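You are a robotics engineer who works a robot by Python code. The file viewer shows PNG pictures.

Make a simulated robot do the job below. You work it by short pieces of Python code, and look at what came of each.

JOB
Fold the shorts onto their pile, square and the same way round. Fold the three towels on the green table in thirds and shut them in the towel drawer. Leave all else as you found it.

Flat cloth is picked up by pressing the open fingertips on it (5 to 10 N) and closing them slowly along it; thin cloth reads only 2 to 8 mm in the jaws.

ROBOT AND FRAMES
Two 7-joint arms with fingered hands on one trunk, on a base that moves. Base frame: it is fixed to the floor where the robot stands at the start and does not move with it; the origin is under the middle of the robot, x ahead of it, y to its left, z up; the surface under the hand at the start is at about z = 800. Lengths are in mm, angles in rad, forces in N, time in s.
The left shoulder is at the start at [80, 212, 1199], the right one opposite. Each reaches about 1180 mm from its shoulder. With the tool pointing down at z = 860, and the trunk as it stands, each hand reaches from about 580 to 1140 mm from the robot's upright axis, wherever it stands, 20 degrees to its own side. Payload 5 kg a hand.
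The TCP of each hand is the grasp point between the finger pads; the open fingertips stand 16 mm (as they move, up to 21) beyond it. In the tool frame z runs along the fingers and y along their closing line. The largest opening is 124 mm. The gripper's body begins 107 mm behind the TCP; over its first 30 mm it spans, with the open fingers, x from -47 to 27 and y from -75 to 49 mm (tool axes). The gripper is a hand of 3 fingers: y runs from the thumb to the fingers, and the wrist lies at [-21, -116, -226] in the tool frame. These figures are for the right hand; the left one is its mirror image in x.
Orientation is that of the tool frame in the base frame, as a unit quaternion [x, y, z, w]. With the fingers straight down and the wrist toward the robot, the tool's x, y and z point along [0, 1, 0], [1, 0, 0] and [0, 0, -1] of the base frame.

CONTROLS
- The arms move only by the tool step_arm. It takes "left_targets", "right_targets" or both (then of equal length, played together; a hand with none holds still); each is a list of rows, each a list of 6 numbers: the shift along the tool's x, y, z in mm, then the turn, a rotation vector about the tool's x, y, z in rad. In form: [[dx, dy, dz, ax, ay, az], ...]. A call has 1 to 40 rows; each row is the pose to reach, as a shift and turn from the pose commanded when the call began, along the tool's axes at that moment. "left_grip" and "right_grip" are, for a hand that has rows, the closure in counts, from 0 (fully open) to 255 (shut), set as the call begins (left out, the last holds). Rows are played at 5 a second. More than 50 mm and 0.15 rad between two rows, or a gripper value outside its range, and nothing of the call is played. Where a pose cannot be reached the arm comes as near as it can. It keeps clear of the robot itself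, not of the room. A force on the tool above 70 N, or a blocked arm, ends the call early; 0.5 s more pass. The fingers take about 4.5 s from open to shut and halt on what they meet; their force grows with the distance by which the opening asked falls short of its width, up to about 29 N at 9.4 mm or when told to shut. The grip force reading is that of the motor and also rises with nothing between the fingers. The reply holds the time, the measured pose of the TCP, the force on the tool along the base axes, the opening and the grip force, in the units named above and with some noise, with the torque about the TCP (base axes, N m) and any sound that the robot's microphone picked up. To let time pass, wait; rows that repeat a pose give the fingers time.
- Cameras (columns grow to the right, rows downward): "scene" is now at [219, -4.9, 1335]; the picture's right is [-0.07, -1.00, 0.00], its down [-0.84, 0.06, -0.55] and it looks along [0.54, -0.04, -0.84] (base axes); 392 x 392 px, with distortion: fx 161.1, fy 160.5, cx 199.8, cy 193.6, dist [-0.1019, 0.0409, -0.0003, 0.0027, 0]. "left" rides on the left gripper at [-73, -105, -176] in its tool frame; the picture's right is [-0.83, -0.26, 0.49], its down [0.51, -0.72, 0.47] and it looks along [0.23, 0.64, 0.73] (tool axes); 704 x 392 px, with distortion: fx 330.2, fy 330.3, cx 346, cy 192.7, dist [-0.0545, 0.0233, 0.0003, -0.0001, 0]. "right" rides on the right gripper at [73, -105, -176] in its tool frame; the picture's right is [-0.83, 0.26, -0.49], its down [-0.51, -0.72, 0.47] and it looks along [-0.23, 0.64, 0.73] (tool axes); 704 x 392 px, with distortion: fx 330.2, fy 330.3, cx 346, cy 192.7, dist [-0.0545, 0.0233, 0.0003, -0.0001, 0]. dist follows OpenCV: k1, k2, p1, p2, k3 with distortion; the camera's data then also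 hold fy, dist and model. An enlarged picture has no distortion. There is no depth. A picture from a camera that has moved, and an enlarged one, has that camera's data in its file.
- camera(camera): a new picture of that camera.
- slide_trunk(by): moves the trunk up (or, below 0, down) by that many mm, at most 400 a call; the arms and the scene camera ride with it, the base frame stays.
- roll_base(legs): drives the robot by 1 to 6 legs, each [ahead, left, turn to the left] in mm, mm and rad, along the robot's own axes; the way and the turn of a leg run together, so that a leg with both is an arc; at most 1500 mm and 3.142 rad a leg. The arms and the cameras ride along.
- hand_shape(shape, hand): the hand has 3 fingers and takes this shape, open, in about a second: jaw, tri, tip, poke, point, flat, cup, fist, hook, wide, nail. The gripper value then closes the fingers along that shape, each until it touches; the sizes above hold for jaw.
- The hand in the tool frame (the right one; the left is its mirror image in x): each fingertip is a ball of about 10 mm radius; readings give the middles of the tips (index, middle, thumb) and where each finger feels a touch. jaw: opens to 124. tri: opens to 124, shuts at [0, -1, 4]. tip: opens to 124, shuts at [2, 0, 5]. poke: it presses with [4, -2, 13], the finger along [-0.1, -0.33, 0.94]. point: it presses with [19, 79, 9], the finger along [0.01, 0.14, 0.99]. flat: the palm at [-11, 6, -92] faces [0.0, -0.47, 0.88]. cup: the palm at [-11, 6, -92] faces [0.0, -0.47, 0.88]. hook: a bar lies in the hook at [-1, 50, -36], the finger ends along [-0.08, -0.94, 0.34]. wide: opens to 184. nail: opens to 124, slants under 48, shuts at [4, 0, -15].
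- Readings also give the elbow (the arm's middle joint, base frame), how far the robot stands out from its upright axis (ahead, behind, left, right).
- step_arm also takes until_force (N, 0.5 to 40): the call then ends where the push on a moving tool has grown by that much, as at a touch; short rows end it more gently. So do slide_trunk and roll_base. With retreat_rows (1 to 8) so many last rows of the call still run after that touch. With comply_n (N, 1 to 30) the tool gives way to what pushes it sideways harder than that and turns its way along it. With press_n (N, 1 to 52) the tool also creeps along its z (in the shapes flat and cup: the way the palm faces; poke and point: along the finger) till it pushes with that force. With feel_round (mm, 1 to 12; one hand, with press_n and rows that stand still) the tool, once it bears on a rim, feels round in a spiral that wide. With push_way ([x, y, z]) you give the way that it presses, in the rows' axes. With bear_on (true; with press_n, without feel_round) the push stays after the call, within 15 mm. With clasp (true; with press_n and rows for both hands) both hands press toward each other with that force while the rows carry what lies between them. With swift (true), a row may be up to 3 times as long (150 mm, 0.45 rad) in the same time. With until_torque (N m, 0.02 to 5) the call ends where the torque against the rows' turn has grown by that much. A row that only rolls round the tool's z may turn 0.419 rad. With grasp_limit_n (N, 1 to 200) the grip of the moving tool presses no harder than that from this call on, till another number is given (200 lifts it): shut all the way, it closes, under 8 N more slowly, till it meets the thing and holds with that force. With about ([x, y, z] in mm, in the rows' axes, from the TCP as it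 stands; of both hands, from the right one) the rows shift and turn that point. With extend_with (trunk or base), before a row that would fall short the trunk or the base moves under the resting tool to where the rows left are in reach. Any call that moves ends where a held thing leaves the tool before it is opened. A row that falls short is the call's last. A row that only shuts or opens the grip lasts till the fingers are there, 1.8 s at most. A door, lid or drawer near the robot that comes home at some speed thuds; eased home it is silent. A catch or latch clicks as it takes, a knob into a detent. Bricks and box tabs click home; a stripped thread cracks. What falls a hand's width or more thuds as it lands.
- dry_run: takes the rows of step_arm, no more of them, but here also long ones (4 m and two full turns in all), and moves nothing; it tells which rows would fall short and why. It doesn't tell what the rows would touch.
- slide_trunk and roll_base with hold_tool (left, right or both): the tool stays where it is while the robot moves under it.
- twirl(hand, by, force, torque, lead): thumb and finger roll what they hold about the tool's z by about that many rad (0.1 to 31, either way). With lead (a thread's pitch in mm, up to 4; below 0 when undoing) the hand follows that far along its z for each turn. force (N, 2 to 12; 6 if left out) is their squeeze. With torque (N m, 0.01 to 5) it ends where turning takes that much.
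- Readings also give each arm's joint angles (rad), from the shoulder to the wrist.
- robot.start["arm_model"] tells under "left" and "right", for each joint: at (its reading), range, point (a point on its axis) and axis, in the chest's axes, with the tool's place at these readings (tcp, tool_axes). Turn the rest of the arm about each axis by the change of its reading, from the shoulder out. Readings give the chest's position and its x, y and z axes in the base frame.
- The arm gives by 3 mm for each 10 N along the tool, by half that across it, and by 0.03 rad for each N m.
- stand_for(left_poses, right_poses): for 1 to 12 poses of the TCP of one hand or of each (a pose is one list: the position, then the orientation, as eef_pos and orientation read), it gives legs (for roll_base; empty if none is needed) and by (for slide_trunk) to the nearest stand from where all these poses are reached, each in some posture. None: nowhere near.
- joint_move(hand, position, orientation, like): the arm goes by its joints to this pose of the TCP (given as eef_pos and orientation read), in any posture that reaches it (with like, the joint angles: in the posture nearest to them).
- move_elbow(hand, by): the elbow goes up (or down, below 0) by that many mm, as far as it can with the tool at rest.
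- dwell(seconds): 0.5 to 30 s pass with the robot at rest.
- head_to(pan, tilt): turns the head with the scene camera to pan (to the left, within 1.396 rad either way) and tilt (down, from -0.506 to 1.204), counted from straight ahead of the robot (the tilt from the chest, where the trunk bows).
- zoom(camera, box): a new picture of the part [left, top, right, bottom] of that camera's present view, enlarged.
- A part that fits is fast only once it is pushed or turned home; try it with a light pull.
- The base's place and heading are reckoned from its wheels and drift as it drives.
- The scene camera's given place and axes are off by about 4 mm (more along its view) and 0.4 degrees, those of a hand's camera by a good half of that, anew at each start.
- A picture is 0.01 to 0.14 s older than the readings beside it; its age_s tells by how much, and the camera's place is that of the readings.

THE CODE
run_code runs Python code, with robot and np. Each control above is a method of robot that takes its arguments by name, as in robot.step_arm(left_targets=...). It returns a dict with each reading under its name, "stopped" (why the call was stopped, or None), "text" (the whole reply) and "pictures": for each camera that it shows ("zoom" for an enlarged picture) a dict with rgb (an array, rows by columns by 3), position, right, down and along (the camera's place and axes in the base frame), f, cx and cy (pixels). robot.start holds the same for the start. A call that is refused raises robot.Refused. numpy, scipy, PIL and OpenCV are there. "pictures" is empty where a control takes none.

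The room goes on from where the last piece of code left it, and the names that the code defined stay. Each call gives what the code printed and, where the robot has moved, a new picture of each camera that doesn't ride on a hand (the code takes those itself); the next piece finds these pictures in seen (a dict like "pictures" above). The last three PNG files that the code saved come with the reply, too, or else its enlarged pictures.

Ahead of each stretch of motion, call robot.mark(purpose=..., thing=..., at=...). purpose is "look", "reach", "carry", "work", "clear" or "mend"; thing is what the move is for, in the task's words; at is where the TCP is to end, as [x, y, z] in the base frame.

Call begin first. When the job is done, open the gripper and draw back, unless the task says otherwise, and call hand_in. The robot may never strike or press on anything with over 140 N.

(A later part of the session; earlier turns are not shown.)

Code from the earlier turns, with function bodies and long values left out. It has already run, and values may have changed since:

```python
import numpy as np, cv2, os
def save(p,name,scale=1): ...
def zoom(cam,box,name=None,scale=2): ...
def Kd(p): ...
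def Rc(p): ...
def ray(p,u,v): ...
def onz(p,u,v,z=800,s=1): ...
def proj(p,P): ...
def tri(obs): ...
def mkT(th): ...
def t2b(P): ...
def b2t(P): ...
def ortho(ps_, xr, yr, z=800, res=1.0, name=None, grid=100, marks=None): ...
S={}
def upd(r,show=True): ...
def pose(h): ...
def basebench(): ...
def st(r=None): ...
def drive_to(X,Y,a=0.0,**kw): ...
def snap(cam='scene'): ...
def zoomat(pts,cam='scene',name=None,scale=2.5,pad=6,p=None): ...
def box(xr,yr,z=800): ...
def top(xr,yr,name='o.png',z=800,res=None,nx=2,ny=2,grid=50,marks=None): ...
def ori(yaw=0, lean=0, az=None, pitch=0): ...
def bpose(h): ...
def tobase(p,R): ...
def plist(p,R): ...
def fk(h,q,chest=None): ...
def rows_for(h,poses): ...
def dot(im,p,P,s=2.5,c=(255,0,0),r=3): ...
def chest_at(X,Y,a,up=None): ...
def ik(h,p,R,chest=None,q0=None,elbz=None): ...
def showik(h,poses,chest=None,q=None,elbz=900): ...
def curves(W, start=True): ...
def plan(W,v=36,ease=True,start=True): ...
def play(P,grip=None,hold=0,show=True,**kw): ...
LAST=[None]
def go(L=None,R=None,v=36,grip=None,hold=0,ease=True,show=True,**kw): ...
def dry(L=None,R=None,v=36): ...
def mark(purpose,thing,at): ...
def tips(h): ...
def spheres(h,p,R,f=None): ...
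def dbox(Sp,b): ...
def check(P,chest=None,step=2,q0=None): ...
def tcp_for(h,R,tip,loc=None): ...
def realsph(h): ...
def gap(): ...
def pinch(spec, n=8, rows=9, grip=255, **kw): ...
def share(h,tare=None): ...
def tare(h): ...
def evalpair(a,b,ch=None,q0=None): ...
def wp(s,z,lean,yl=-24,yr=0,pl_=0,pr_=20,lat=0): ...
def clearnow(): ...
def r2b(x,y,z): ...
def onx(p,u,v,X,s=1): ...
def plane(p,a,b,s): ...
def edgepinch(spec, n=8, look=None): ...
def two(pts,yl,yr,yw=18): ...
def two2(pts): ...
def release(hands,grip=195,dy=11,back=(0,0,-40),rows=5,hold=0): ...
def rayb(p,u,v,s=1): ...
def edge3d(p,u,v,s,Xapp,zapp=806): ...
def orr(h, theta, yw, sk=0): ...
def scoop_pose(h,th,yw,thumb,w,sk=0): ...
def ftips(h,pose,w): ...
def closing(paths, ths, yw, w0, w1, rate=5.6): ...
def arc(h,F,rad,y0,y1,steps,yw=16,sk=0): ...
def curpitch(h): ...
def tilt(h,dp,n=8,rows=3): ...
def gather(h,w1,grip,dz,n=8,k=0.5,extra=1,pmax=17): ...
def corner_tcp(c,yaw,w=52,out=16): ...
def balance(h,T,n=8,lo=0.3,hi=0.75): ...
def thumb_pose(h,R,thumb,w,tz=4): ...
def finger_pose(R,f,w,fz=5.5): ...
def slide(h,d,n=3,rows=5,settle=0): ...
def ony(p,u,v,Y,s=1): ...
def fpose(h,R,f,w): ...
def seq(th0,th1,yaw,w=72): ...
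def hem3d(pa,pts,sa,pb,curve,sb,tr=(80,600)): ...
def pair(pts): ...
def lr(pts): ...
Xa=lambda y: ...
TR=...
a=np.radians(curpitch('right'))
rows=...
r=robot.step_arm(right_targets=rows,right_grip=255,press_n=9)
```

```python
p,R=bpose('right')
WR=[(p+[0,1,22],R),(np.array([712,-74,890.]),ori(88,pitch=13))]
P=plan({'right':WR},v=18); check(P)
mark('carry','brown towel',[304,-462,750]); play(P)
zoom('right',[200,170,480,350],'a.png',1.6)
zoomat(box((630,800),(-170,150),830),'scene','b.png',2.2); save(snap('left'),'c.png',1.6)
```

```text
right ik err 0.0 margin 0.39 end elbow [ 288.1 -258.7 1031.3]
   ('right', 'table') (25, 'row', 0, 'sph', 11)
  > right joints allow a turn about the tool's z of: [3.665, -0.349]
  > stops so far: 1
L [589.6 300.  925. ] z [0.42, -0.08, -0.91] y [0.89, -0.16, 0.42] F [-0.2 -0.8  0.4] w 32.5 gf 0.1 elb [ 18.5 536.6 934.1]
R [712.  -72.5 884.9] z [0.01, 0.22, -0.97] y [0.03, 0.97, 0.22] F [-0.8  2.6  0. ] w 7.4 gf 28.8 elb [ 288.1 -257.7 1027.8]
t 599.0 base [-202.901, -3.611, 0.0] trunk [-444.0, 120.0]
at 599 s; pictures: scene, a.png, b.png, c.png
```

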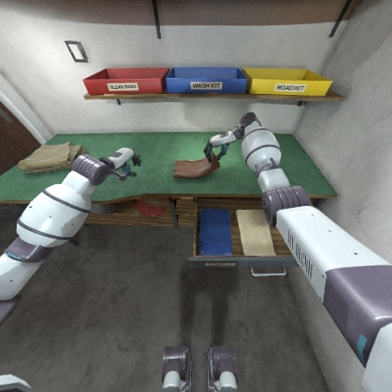

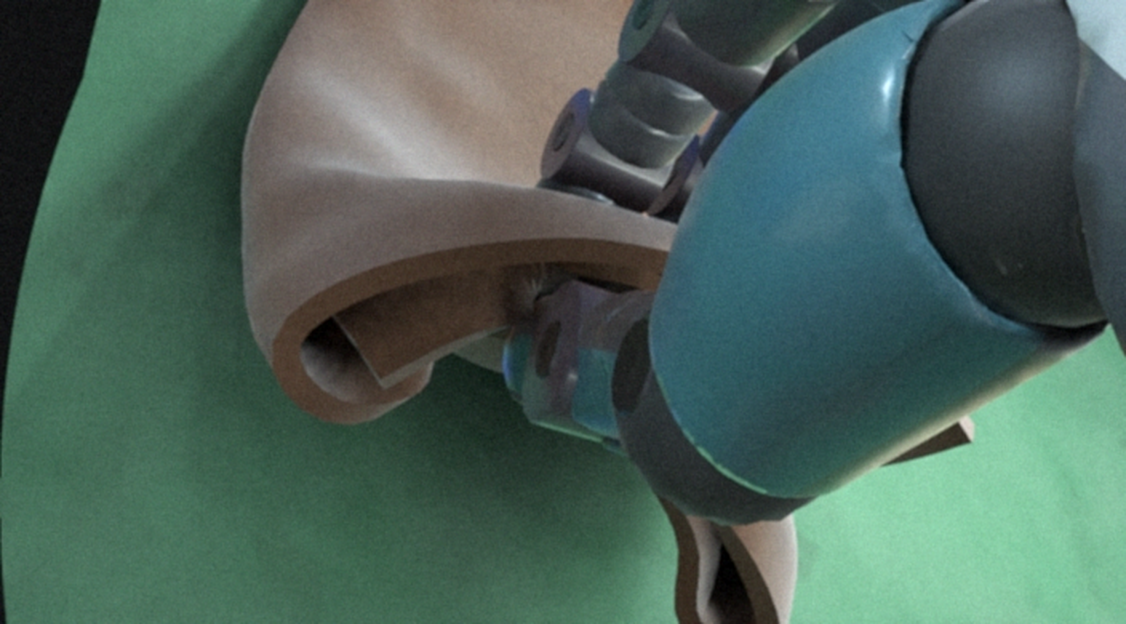

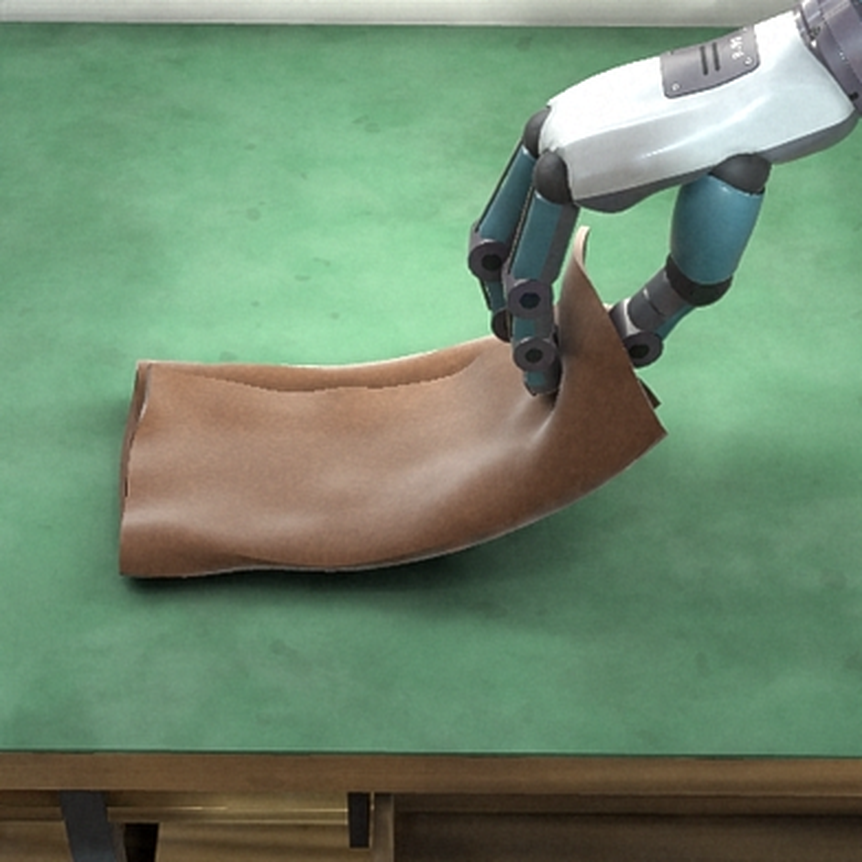

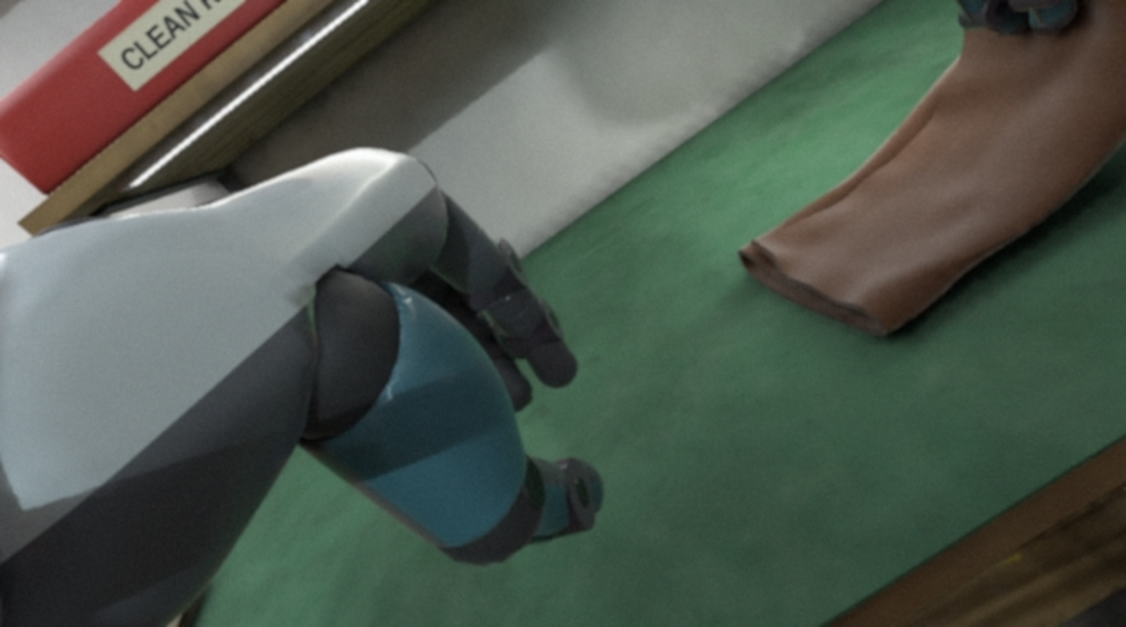

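```python
YS=-461
WR=[(np.array([706,-22,985.]),ori(82,pitch=13)),(np.array([672,-30,1068.]),ori(60,pitch=13)),(np.array([590,-120,1088.]),ori(32,pitch=14)),(np.array([522,-290,1082.]),ori(11,pitch=15)),(np.array([502,-430,1055.]),ori(2,pitch=16)),(np.array([497,YS,1005.]),ori(0,pitch=16))]
P=plan({'right':WR},v=34); check(P); print(len(P['right'])); print(dry(R=WR))
q=None
for p_,R_ in P['right'][::3]+[P['right'][-1]]:
    q,f,e,m=ik('right',p_,R_,None,q); print(np.round(p_),np.round(f['pts'][3]),np.round(f['pts'][5]),round(m.min(),2))
qe=q
LAY=[(np.array([x,YS,z],float),ori(0,pitch=p)) for x,z,p in [(532,975,15),(536,938,14),(472,910,12),(412,868,10),(360,822,8),(323,780,6),(304,750,4)]]
for p_,R_ in LAY:
    q,f,e,m=ik('right',p_,R_,None,q); print(np.round(p_),np.round(f['pts'][3]),np.round(f['pts'][5]),round(m.min(),2),round(e,1))
check({'right':LAY},step=1,q0={'right':qe})
```

```text
right ik err 0.0 margin 0.21 end elbow [  55.3 -393.5  848.6]
   ('right', 'drawerfront') (47, 'row', 16, 'sph', 20)
25
dry 23 rows: every row is in reach
True
[712. -60. 903.] [ 288. -253. 1028.] [ 725. -224. 1097.] 0.39
[705. -22. 989.] [ 289. -240. 1028.] [ 701. -187. 1183.] 0.37
[ 679.  -28. 1061.] [ 271. -243.  996.] [ 626. -184. 1255.] 0.38
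[ 634.  -62. 1082.] [ 238. -253.  951.] [ 535. -196. 1274.] 0.34
[ 583. -132. 1088.] [ 201. -277.  914.] [ 449. -235. 1278.] 0.26
[ 541. -224. 1085.] [ 166. -315.  891.] [ 388. -298. 1274.] 0.21
[ 516. -324. 1079.] [ 135. -354.  880.] [ 350. -371. 1266.] 0.2
[ 503. -422. 1059.] [ 101. -387.  871.] [ 331. -452. 1244.] 0.27
[ 497. -461. 1005.] [  60. -385.  847.] [ 324. -482. 1190.] 0.37
[ 497. -461. 1005.] [  60. -385.  847.] [ 324. -482. 1190.] 0.37
[ 532. -461.  975.] [  68. -377.  848.] [ 362. -482. 1163.] 0.45 0.0
[ 536. -461.  938.] [  54. -370.  838.] [ 369. -482. 1129.] 0.5 0.0
[ 472. -461.  910.] [  -1. -365.  816.] [ 312. -482. 1106.] 0.47 0.0
[ 412. -461.  868.] [ -64. -351.  796.] [ 259. -482. 1070.] 0.38 0.0
[ 360. -461.  822.] [-125. -333.  786.] [ 214. -482. 1029.] 0.34 0.0
[ 323. -461.  780.] [-169. -316.  783.] [ 184. -482.  992.] 0.34 0.0
[ 304. -461.  750.] [-191. -308.  784.] [ 173. -482.  967.] 0.35 0.0
right ik err 0.0 margin 0.34 end elbow [-190.9 -307.9  783.5]
   ('right', 'drawerfront') (12, 'row', 6, 'sph', 12)
   ('right', 'drawerfront2') (17, 'row', 6, 'sph', 11)
   ('right', 'drawerfloor') (42, 'row', 6, 'sph', 1)
at 599 s; pictures: scene
```

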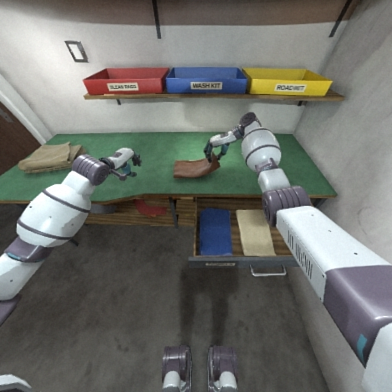

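```python
play(P); print(clearnow())
zs=zoomat([[497,-600,690],[497,-320,1080],[300,-320,700]],'scene','a.png',2.4); save(snap('right'),'b.png',1.6)
```

```text
> right joints allow a turn about the tool's z of: [1.222, -3.491]
  > stops so far: 1
L [589.4 299.9 924.9] z [0.42, -0.07, -0.91] y [0.89, -0.16, 0.42] F [-0.2 -0.7  0.4] w 32.5 gf 0.0 elb [ 18.5 536.6 934.1]
R [ 495.7 -460.6 1005.9] z [0.27, 0.0, -0.96] y [0.96, -0.0, 0.27] F [-0.3  1.5  0.4] w 2.5 gf 28.9 elb [ -24.9 -548.1  924.2]
t 604.6 base [-202.901, -3.611, 0.002] trunk [-444.0, 120.0]
{'l-table': (111, 11), 'r-rwall': (112, 20)}
at 605 s; pictures: scene, a.png, b.png
```

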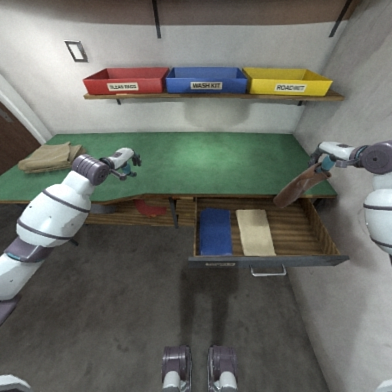

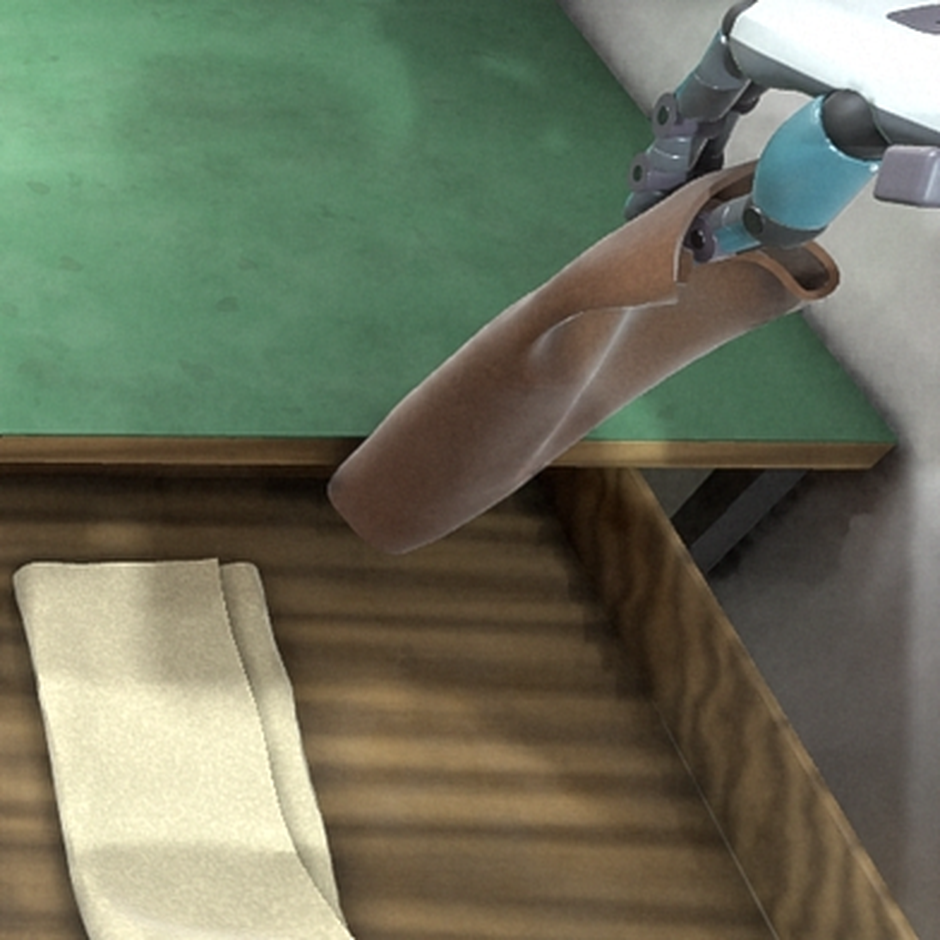

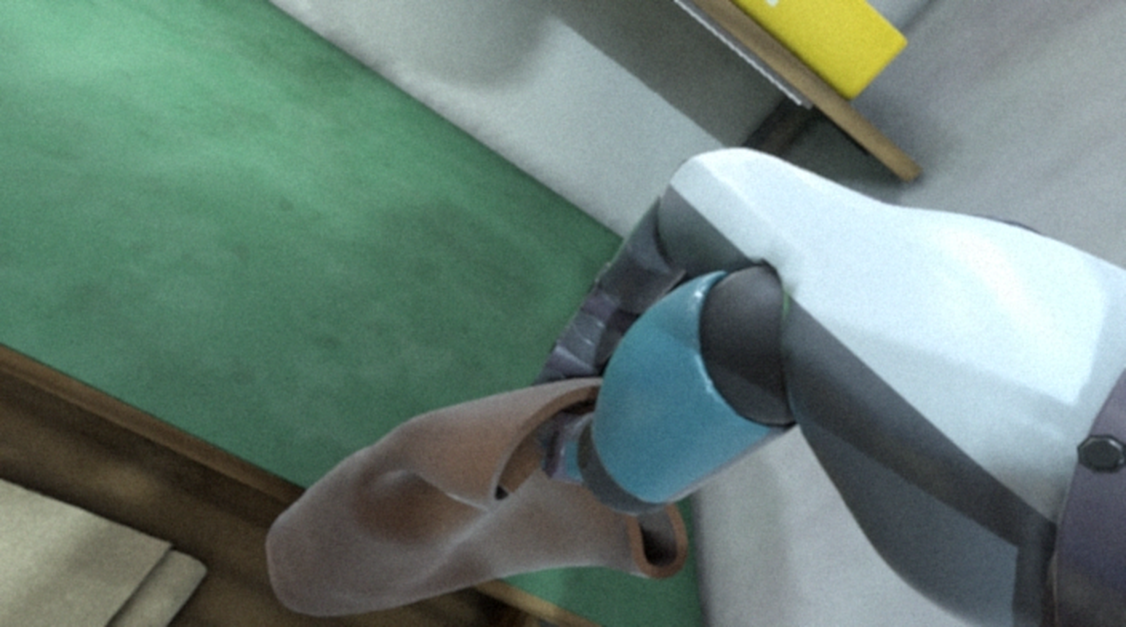

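```python
pr=snap('right')
zg=zoomat([[470,-540,960],[500,-380,1030]],'scene','a.png',2.4)
zr=zoom('right',[260,220,460,380],'b.png',1.6)
save(snap('left'),'c.png',1.6)
for nm,obs in {'low corner a':[(zs,330,490,2.4),(pr,267,540,1.6)],'low corner b':[(zs,398,553,2.4),(pr,300,610,1.6)],'top left':[(zs,678,295,2.4),(pr,493,505,1.6)],'top right':[(zs,825,295,2.4),(pr,660,577,1.6)]}.items():
    X,e=tri(obs); print(nm,b2t(X),e)
print(tips('right'),S['right_fingertips'])
```

```text
low corner a [ 521.2 -386.6  759. ] [1.8, 1.8]
low corner b [ 498.4 -431.4  727.9] [1.6, 1.6]
top left [ 461.  -451.3  983.6] [1.2, 1.2]
top right [ 483.6 -550.4  960.4] [1.5, 1.5]
[[ 506.6 -456.3 1004.2]
 [ 510.6 -476.4 1003.8]
 [ 486.  -468.4 1000.6]] [[4.3, 10.0, 4.6], [-15.7, 13.8, 6.1], [-7.8, -10.8, 2.4]]
at 606 s; pictures: a.png, b.png, c.png
```

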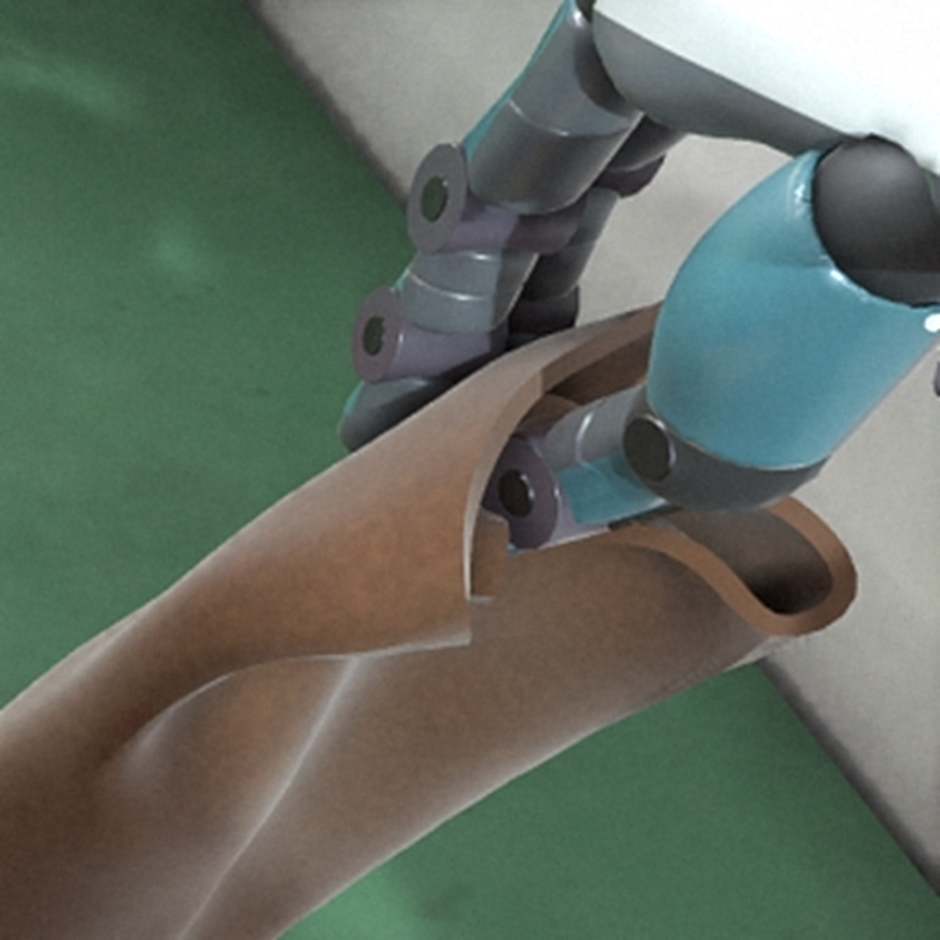

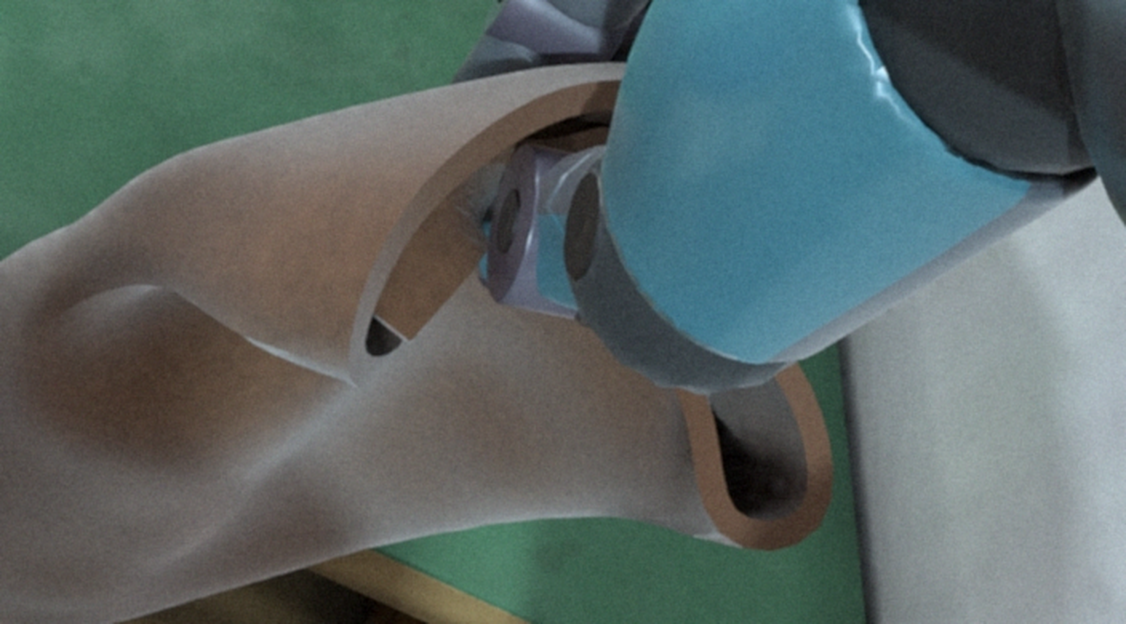

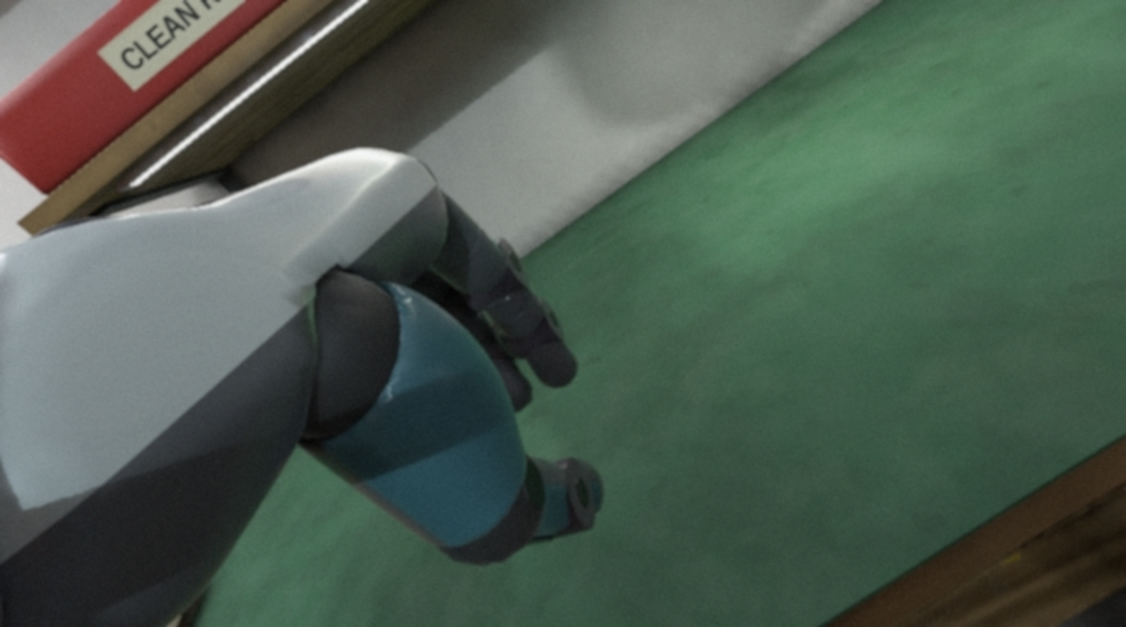

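```python
print('left/back silhouette'); hem3d(pr,[(520,388),(420,413),(380,442),(310,485),(275,522)],1.6,zs,[(700,178),(650,208),(560,262),(470,335),(400,400),(345,460),(328,488)],2.4)
print('right/front silhouette'); hem3d(pr,[(620,570),(560,566),(500,580),(420,602),(340,615)],1.6,zs,[(820,300),(760,327),(680,368),(600,425),(540,477),(470,520),(400,553)],2.4)
za=zoomat([[497,-500,700],[497,-360,900]],'scene','a.png',2.4)
zb=zoom('right',[150,240,370,392],'b.png',1.6)
print(np.round(proj(zs,t2b([[500,-540,730],[500,-470,730],[500,-390,730]]))*2.4))
```

```text
left/back silhouette
(520, 388) [ 481. -435. 1024.] 0.0
(420, 413) [ 492. -414.  975.] 0.0
(380, 442) [ 506. -409.  928.] 0.1
(310, 485) [ 516. -392.  848.] 0.1
(275, 522) [ 525. -386.  775.] 0.0
right/front silhouette
(620, 570) [ 495. -547.  935.] 0.1
(560, 566) [ 521. -547.  874.] 0.1
(500, 580) [ 513. -521.  846.] 0.0
(420, 602) [ 527. -505.  747.] 0.1
(340, 615) [ 499. -454.  746.] 0.0
[[567. 546.]
 [457. 546.]
 [331. 546.]]
at 606 s; pictures: a.png, b.png
```

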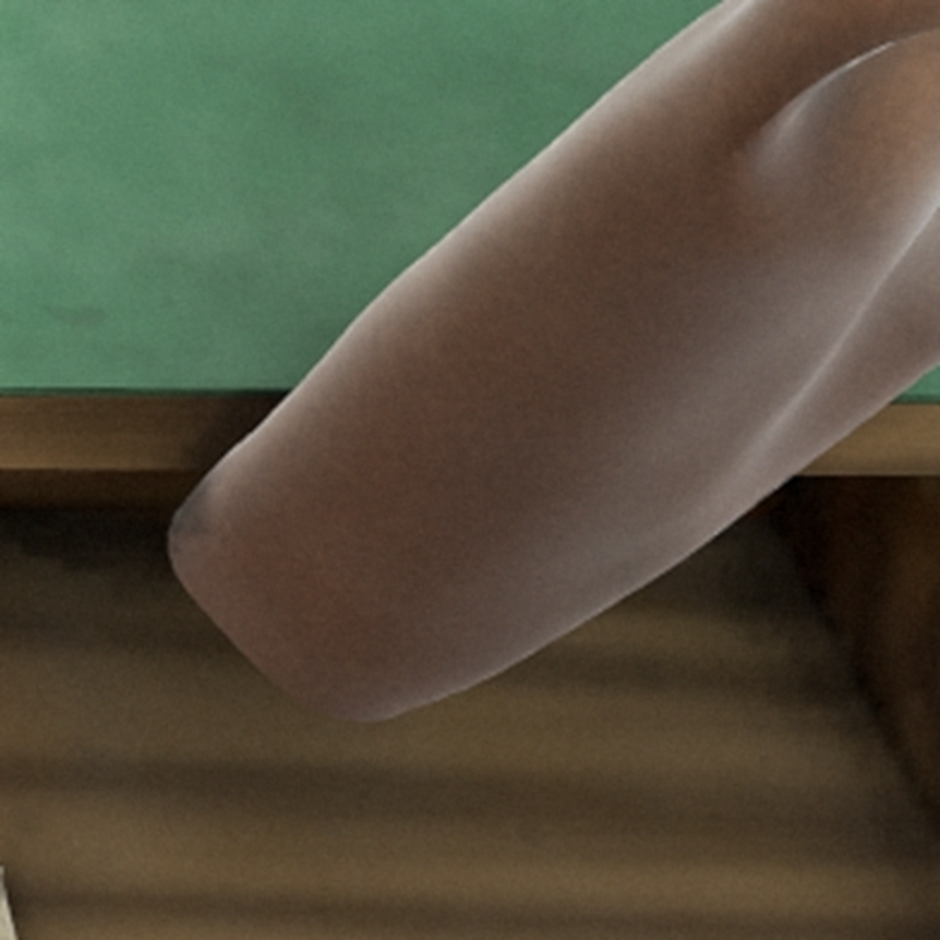

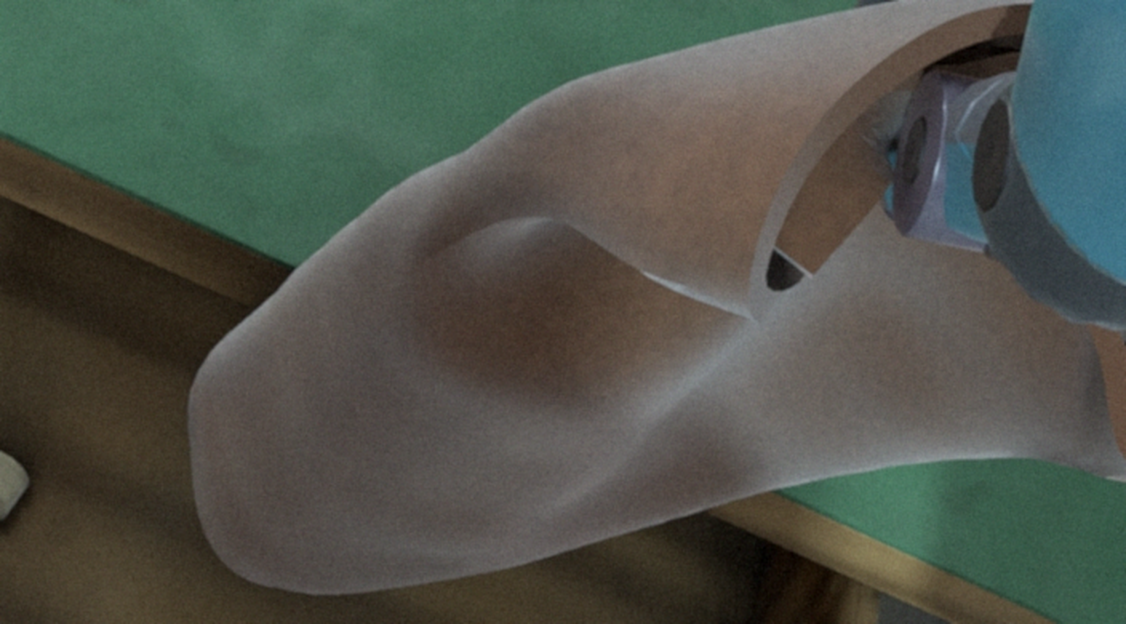

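```python
WR=[(np.array([522,-470,985.]),ori(0,pitch=15)),(np.array([526,-471,960.]),ori(0,pitch=14)),(np.array([470,-465,922.]),ori(0,pitch=12)),(np.array([412,-458,872.]),ori(0,pitch=10))]
P=plan({'right':WR},v=20); check(P)
if dry(R=WR):
    play(P); print(clearnow())
    zs=zoomat([[560,-600,690],[560,-320,690],[350,-320,700],[412,-460,900]],'scene','a.png',2.4); pr=snap('right'); save(pr,'b.png',1.6)
```

```text
right ik err 0.0 margin 0.38 end elbow [-138.8 -523.6  883.6]
dry 7 rows: every row is in reach
  > right joints allow a turn about the tool's z of: [4.538, -3.665]
  > stops so far: 1
L [589.4 299.9 924.9] z [0.42, -0.08, -0.91] y [0.89, -0.16, 0.42] F [-0.1 -0.3  0.2] w 32.5 gf 0.0 elb [ 18.5 536.6 934.1]
R [ 412.5 -459.1  872.4] z [0.18, -0.01, -0.98] y [0.98, 0.0, 0.18] F [-0.2  1.4  0.7] w 2.2 gf 28.7 elb [-139.6 -527.7  886.1]
t 608.6 base [-202.901, -3.611, 0.0] trunk [-444.0, 120.0]
{'l-table': (111, 11), 'r-table': (117, 3), 'r-drawerR': (129, 1)}
at 609 s; pictures: scene, a.png, b.png
```

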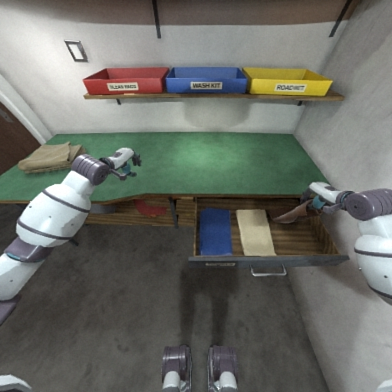

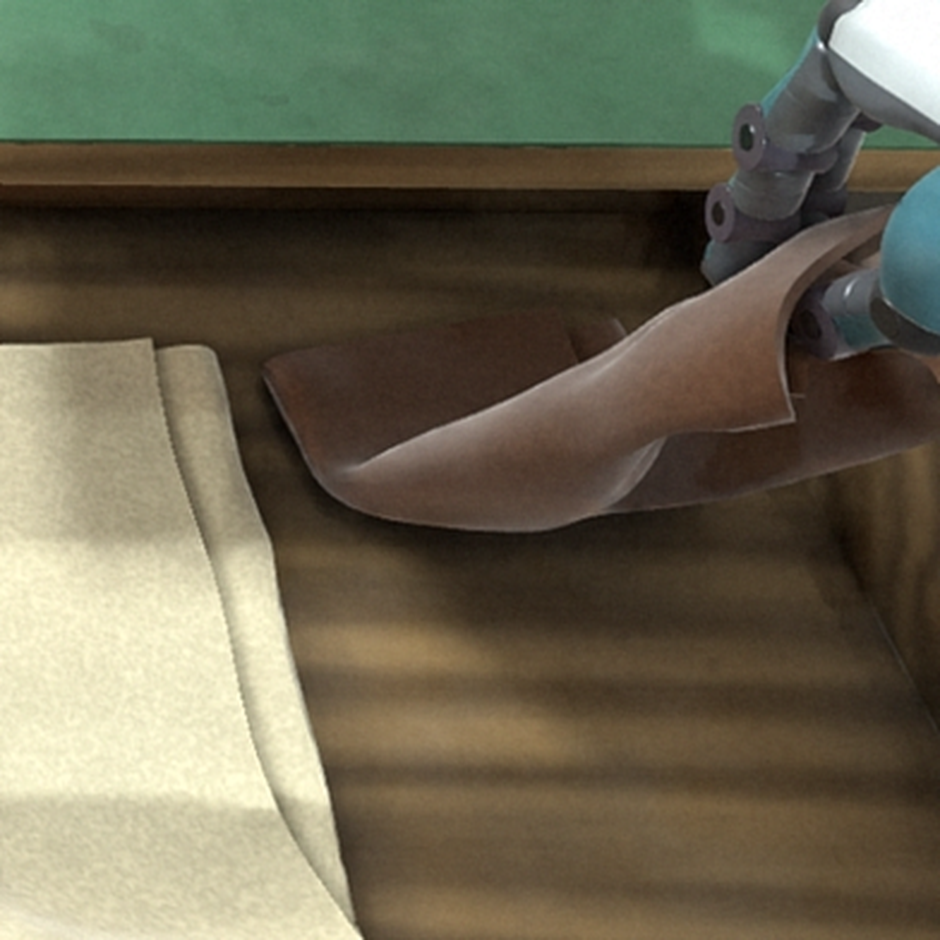

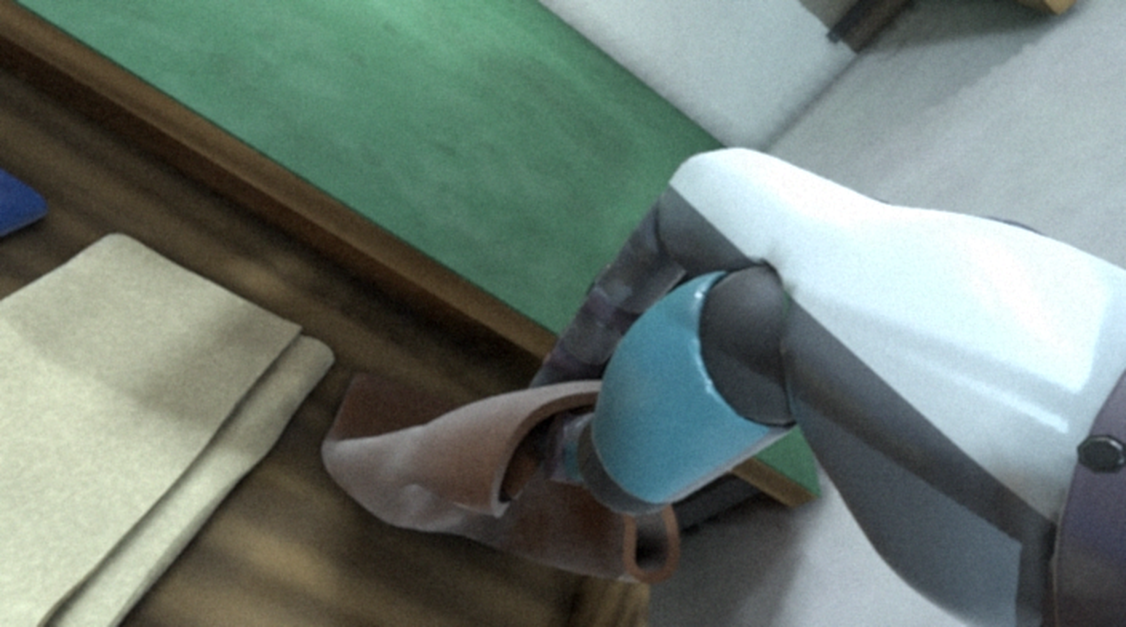

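```python
for nm,(u,v) in {'far left':(263,367),'far mid':(440,326),'flap edge':(568,322),'far right':(620,320),'left edge':(310,462),'cream far right':(215,350)}.items(): print(nm,b2t(onz(zs,u,v,705,2.4)))
print('hand cam far left',b2t(onz(pr,355,375,705,1.6)),'cream',b2t(onz(pr,332,350,705,1.6)))
for nm,obs in {'top left':[(zs,793,418,2.4),(pr,500,514,1.6)]}.items():
    X,e=tri(obs); print(nm,b2t(X),e)
zr=zoom('right',[190,210,450,380],'b.png',1.6)
zg=zoomat([[380,-560,830],[440,-380,900]],'scene','a.png',2.4)
```

```text
far left [ 494.6 -368.5  705. ]
far mid [ 514.8 -446.8  705. ]
flap edge [ 516.7 -499.9  705. ]
far right [ 517.7 -521.6  705. ]
left edge [ 449.7 -373.9  705. ]
cream far right [ 503.  -351.5  705. ]
hand cam far left [ 502.8 -380.6  705. ] cream [ 512.  -358.3  705. ]
top left [ 378.7 -457.1  844.3] [1.4, 1.4]
at 609 s; pictures: b.png, a.png
```

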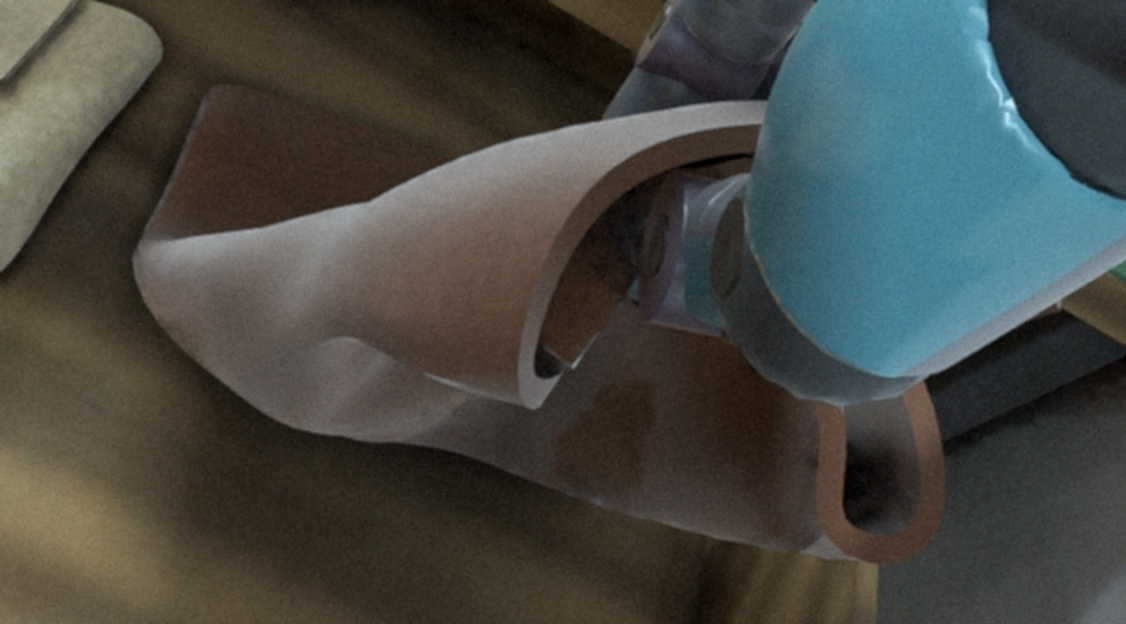

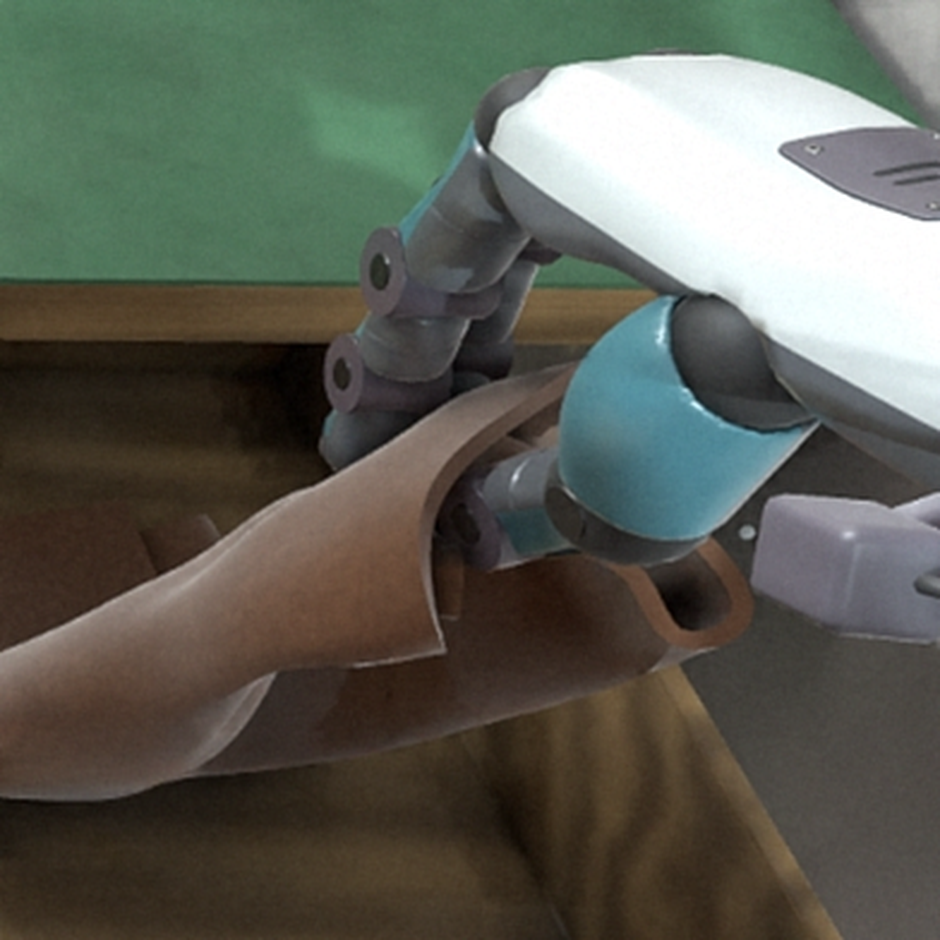

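```python
WR=[(np.array([362,-460,824.]),ori(0,pitch=8)),(np.array([322,-461,782.]),ori(0,pitch=6))]
P=plan({'right':WR},v=20); check(P)
if dry(R=WR):
    play(P); print(clearnow())
    zs=zoomat([[540,-580,690],[540,-340,690],[240,-340,700],[322,-500,800]],'scene','a.png',2.4); pr=snap('right'); save(pr,'b.png',1.6)
```

```text
right ik err 0.0 margin 0.33 end elbow [-244.2 -497.6  878.6]
   ('right', 'drawerfront') (45, 'row', 7, 'sph', 12)
   ('right', 'drawerfront2') (43, 'row', 7, 'sph', 11)
dry 5 rows: every row is in reach
  > right joints allow a turn about the tool's z of: [4.712, -3.665]
  > stops so far: 1
L [589.4 299.9 925. ] z [0.42, -0.08, -0.91] y [0.89, -0.16, 0.42] F [-0.1 -0.2  0.3] w 32.5 gf 0.1 elb [ 18.5 536.6 934.1]
R [ 322.  -460.7  781.6] z [0.11, 0.0, -0.99] y [0.99, 0.0, 0.11] F [-0.5  1.5  0.9] w 1.9 gf 29.0 elb [-244.1 -496.5  879. ]
t 611.2 base [-202.901, -3.611, 0.002] trunk [-444.0, 120.0]
{'l-table': (111, 11), 'r-drawerfront': (44, 12), 'r-drawerR': (85, 1), 'r-drawerfloor': (74, 0), 'r-drawerfront2': (43, 11)}
at 612 s; pictures: scene, a.png, b.png
```

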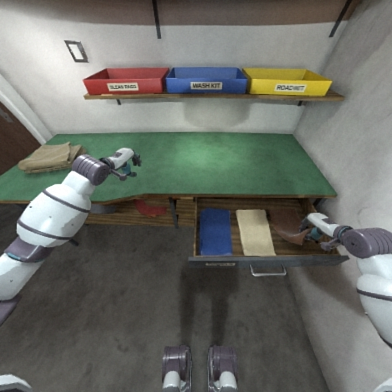

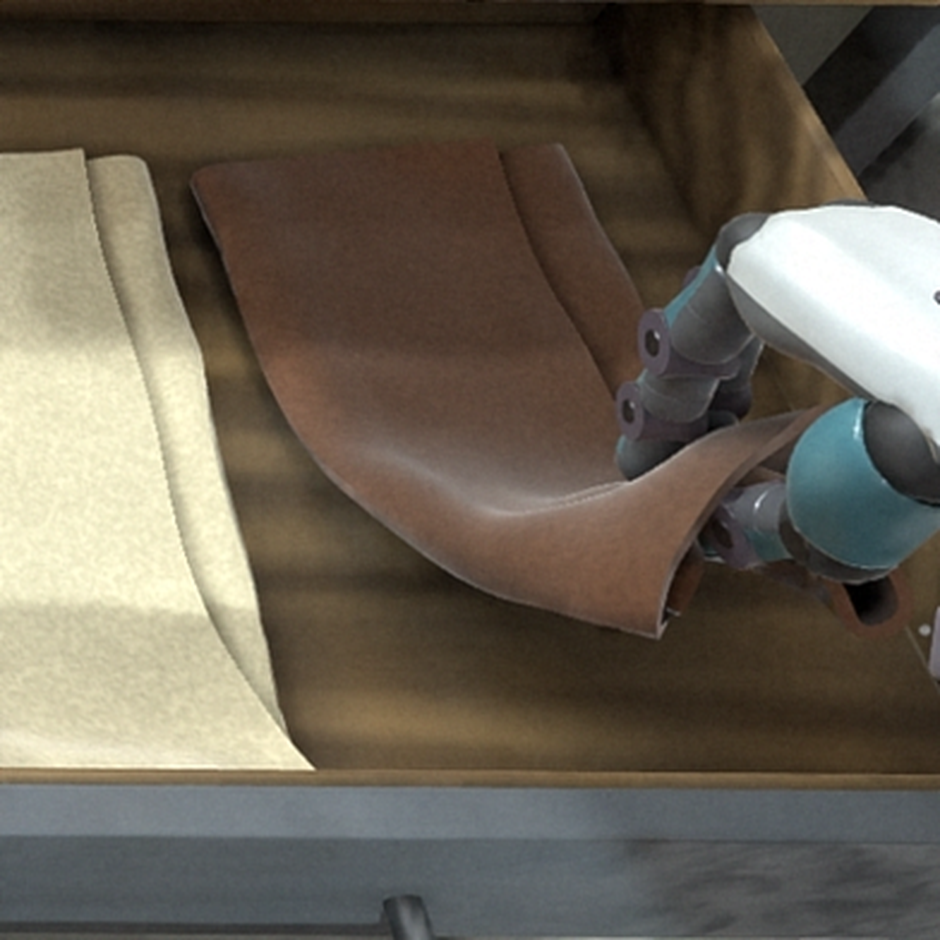

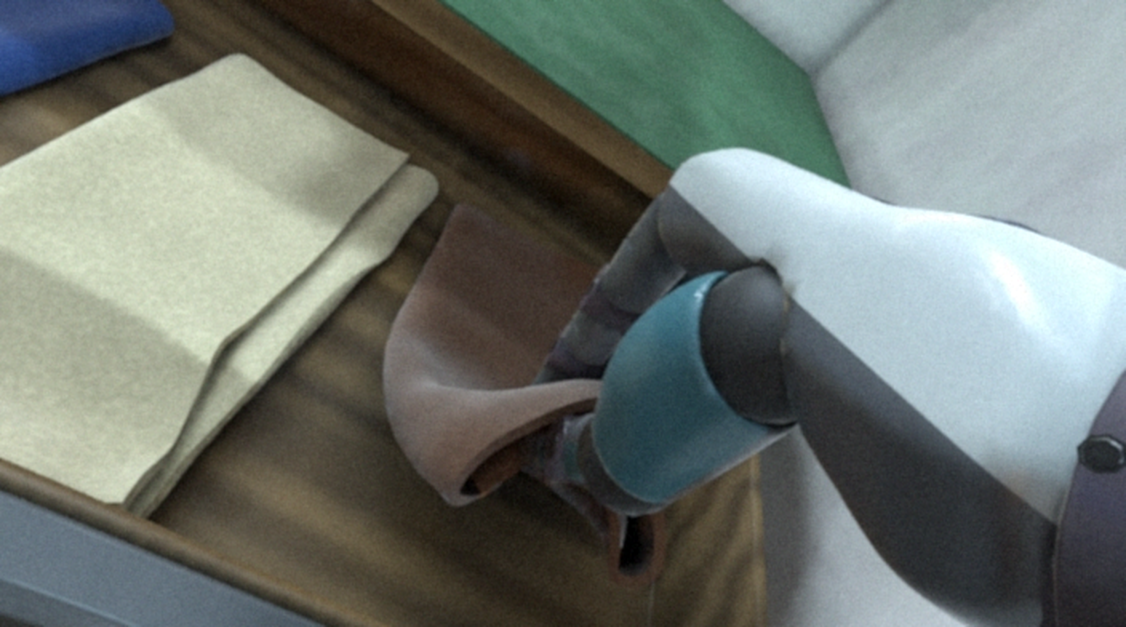

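```python
WR=[(np.array([304,-460,752.]),ori(0,pitch=4))]
P=plan({'right':WR},v=14); check(P)
play(P,show=False); print(clearnow())
mark('clear','brown towel',[320,-450,880])
release(['right'],grip=188,dy=14,rows=5); p,R=bpose('right'); print(p,S['right_gripper_width'])
save(snap('right'),'c.png',1.6)
WR=[(np.array([311,-460,778.]),ori(0,pitch=4)),(np.array([298,-460,808.]),ori(0,pitch=5)),(np.array([305,-455,870.]),ori(0,pitch=10))]
P=plan({'right':WR},v=16); check(P)
play(P); print(clearnow())
zs=zoomat([[540,-580,690],[540,-340,690],[240,-340,700],[240,-580,700]],'scene','a.png',2.4); pr=snap('right'); save(pr,'b.png',1.6)
```

```text
right ik err 0.0 margin 0.34 end elbow [-260.9 -488.8  878.2]
   ('right', 'drawerfront') (13, 'row', 2, 'sph', 12)
   ('right', 'drawerfront2') (17, 'row', 2, 'sph', 11)
   ('right', 'drawerfloor') (44, 'row', 2, 'sph', 1)
{'l-table': (111, 11), 'r-drawerfront': (14, 12), 'r-handle': (109, 11), 'r-drawerR': (82, 3), 'r-drawerfloor': (45, 1), 'r-drawerfront2': (17, 11)}
[ 317.7 -459.7  753.9] 35.3
right ik err 0.0 margin 0.18 end elbow [-252.  -511.6  893.1]
   ('right', 'drawerfront') (29, 'row', 0, 'sph', 12)
   ('right', 'drawerfloor') (54, 'row', 0, 'sph', 1)
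   ('right', 'drawerfront2') (30, 'row', 0, 'sph', 11)
  > right joints allow a turn about the tool's z of: [2.793, -3.84]
  > stops so far: 1
L [589.5 299.9 924.8] z [0.42, -0.07, -0.91] y [0.89, -0.16, 0.42] F [ 0.4 -0.6  0.1] w 32.5 gf 0.1 elb [ 18.5 536.6 934.1]
R [ 304.5 -455.1  869.4] z [0.17, -0.0, -0.99] y [0.99, 0.0, 0.17] F [-0.2  1.4  0.7] w 35.3 gf 0.0 elb [-252.5 -512.4  892.9]
t 616.1 base [-202.901, -3.611, 0.0] trunk [-444.0, 120.0]
{'l-table': (111, 11), 'r-drawerfront': (94, 11), 'r-drawerR': (130, 1), 'r-drawerfront2': (106, 11)}
at 616 s; pictures: scene, c.png, a.png, b.png
```

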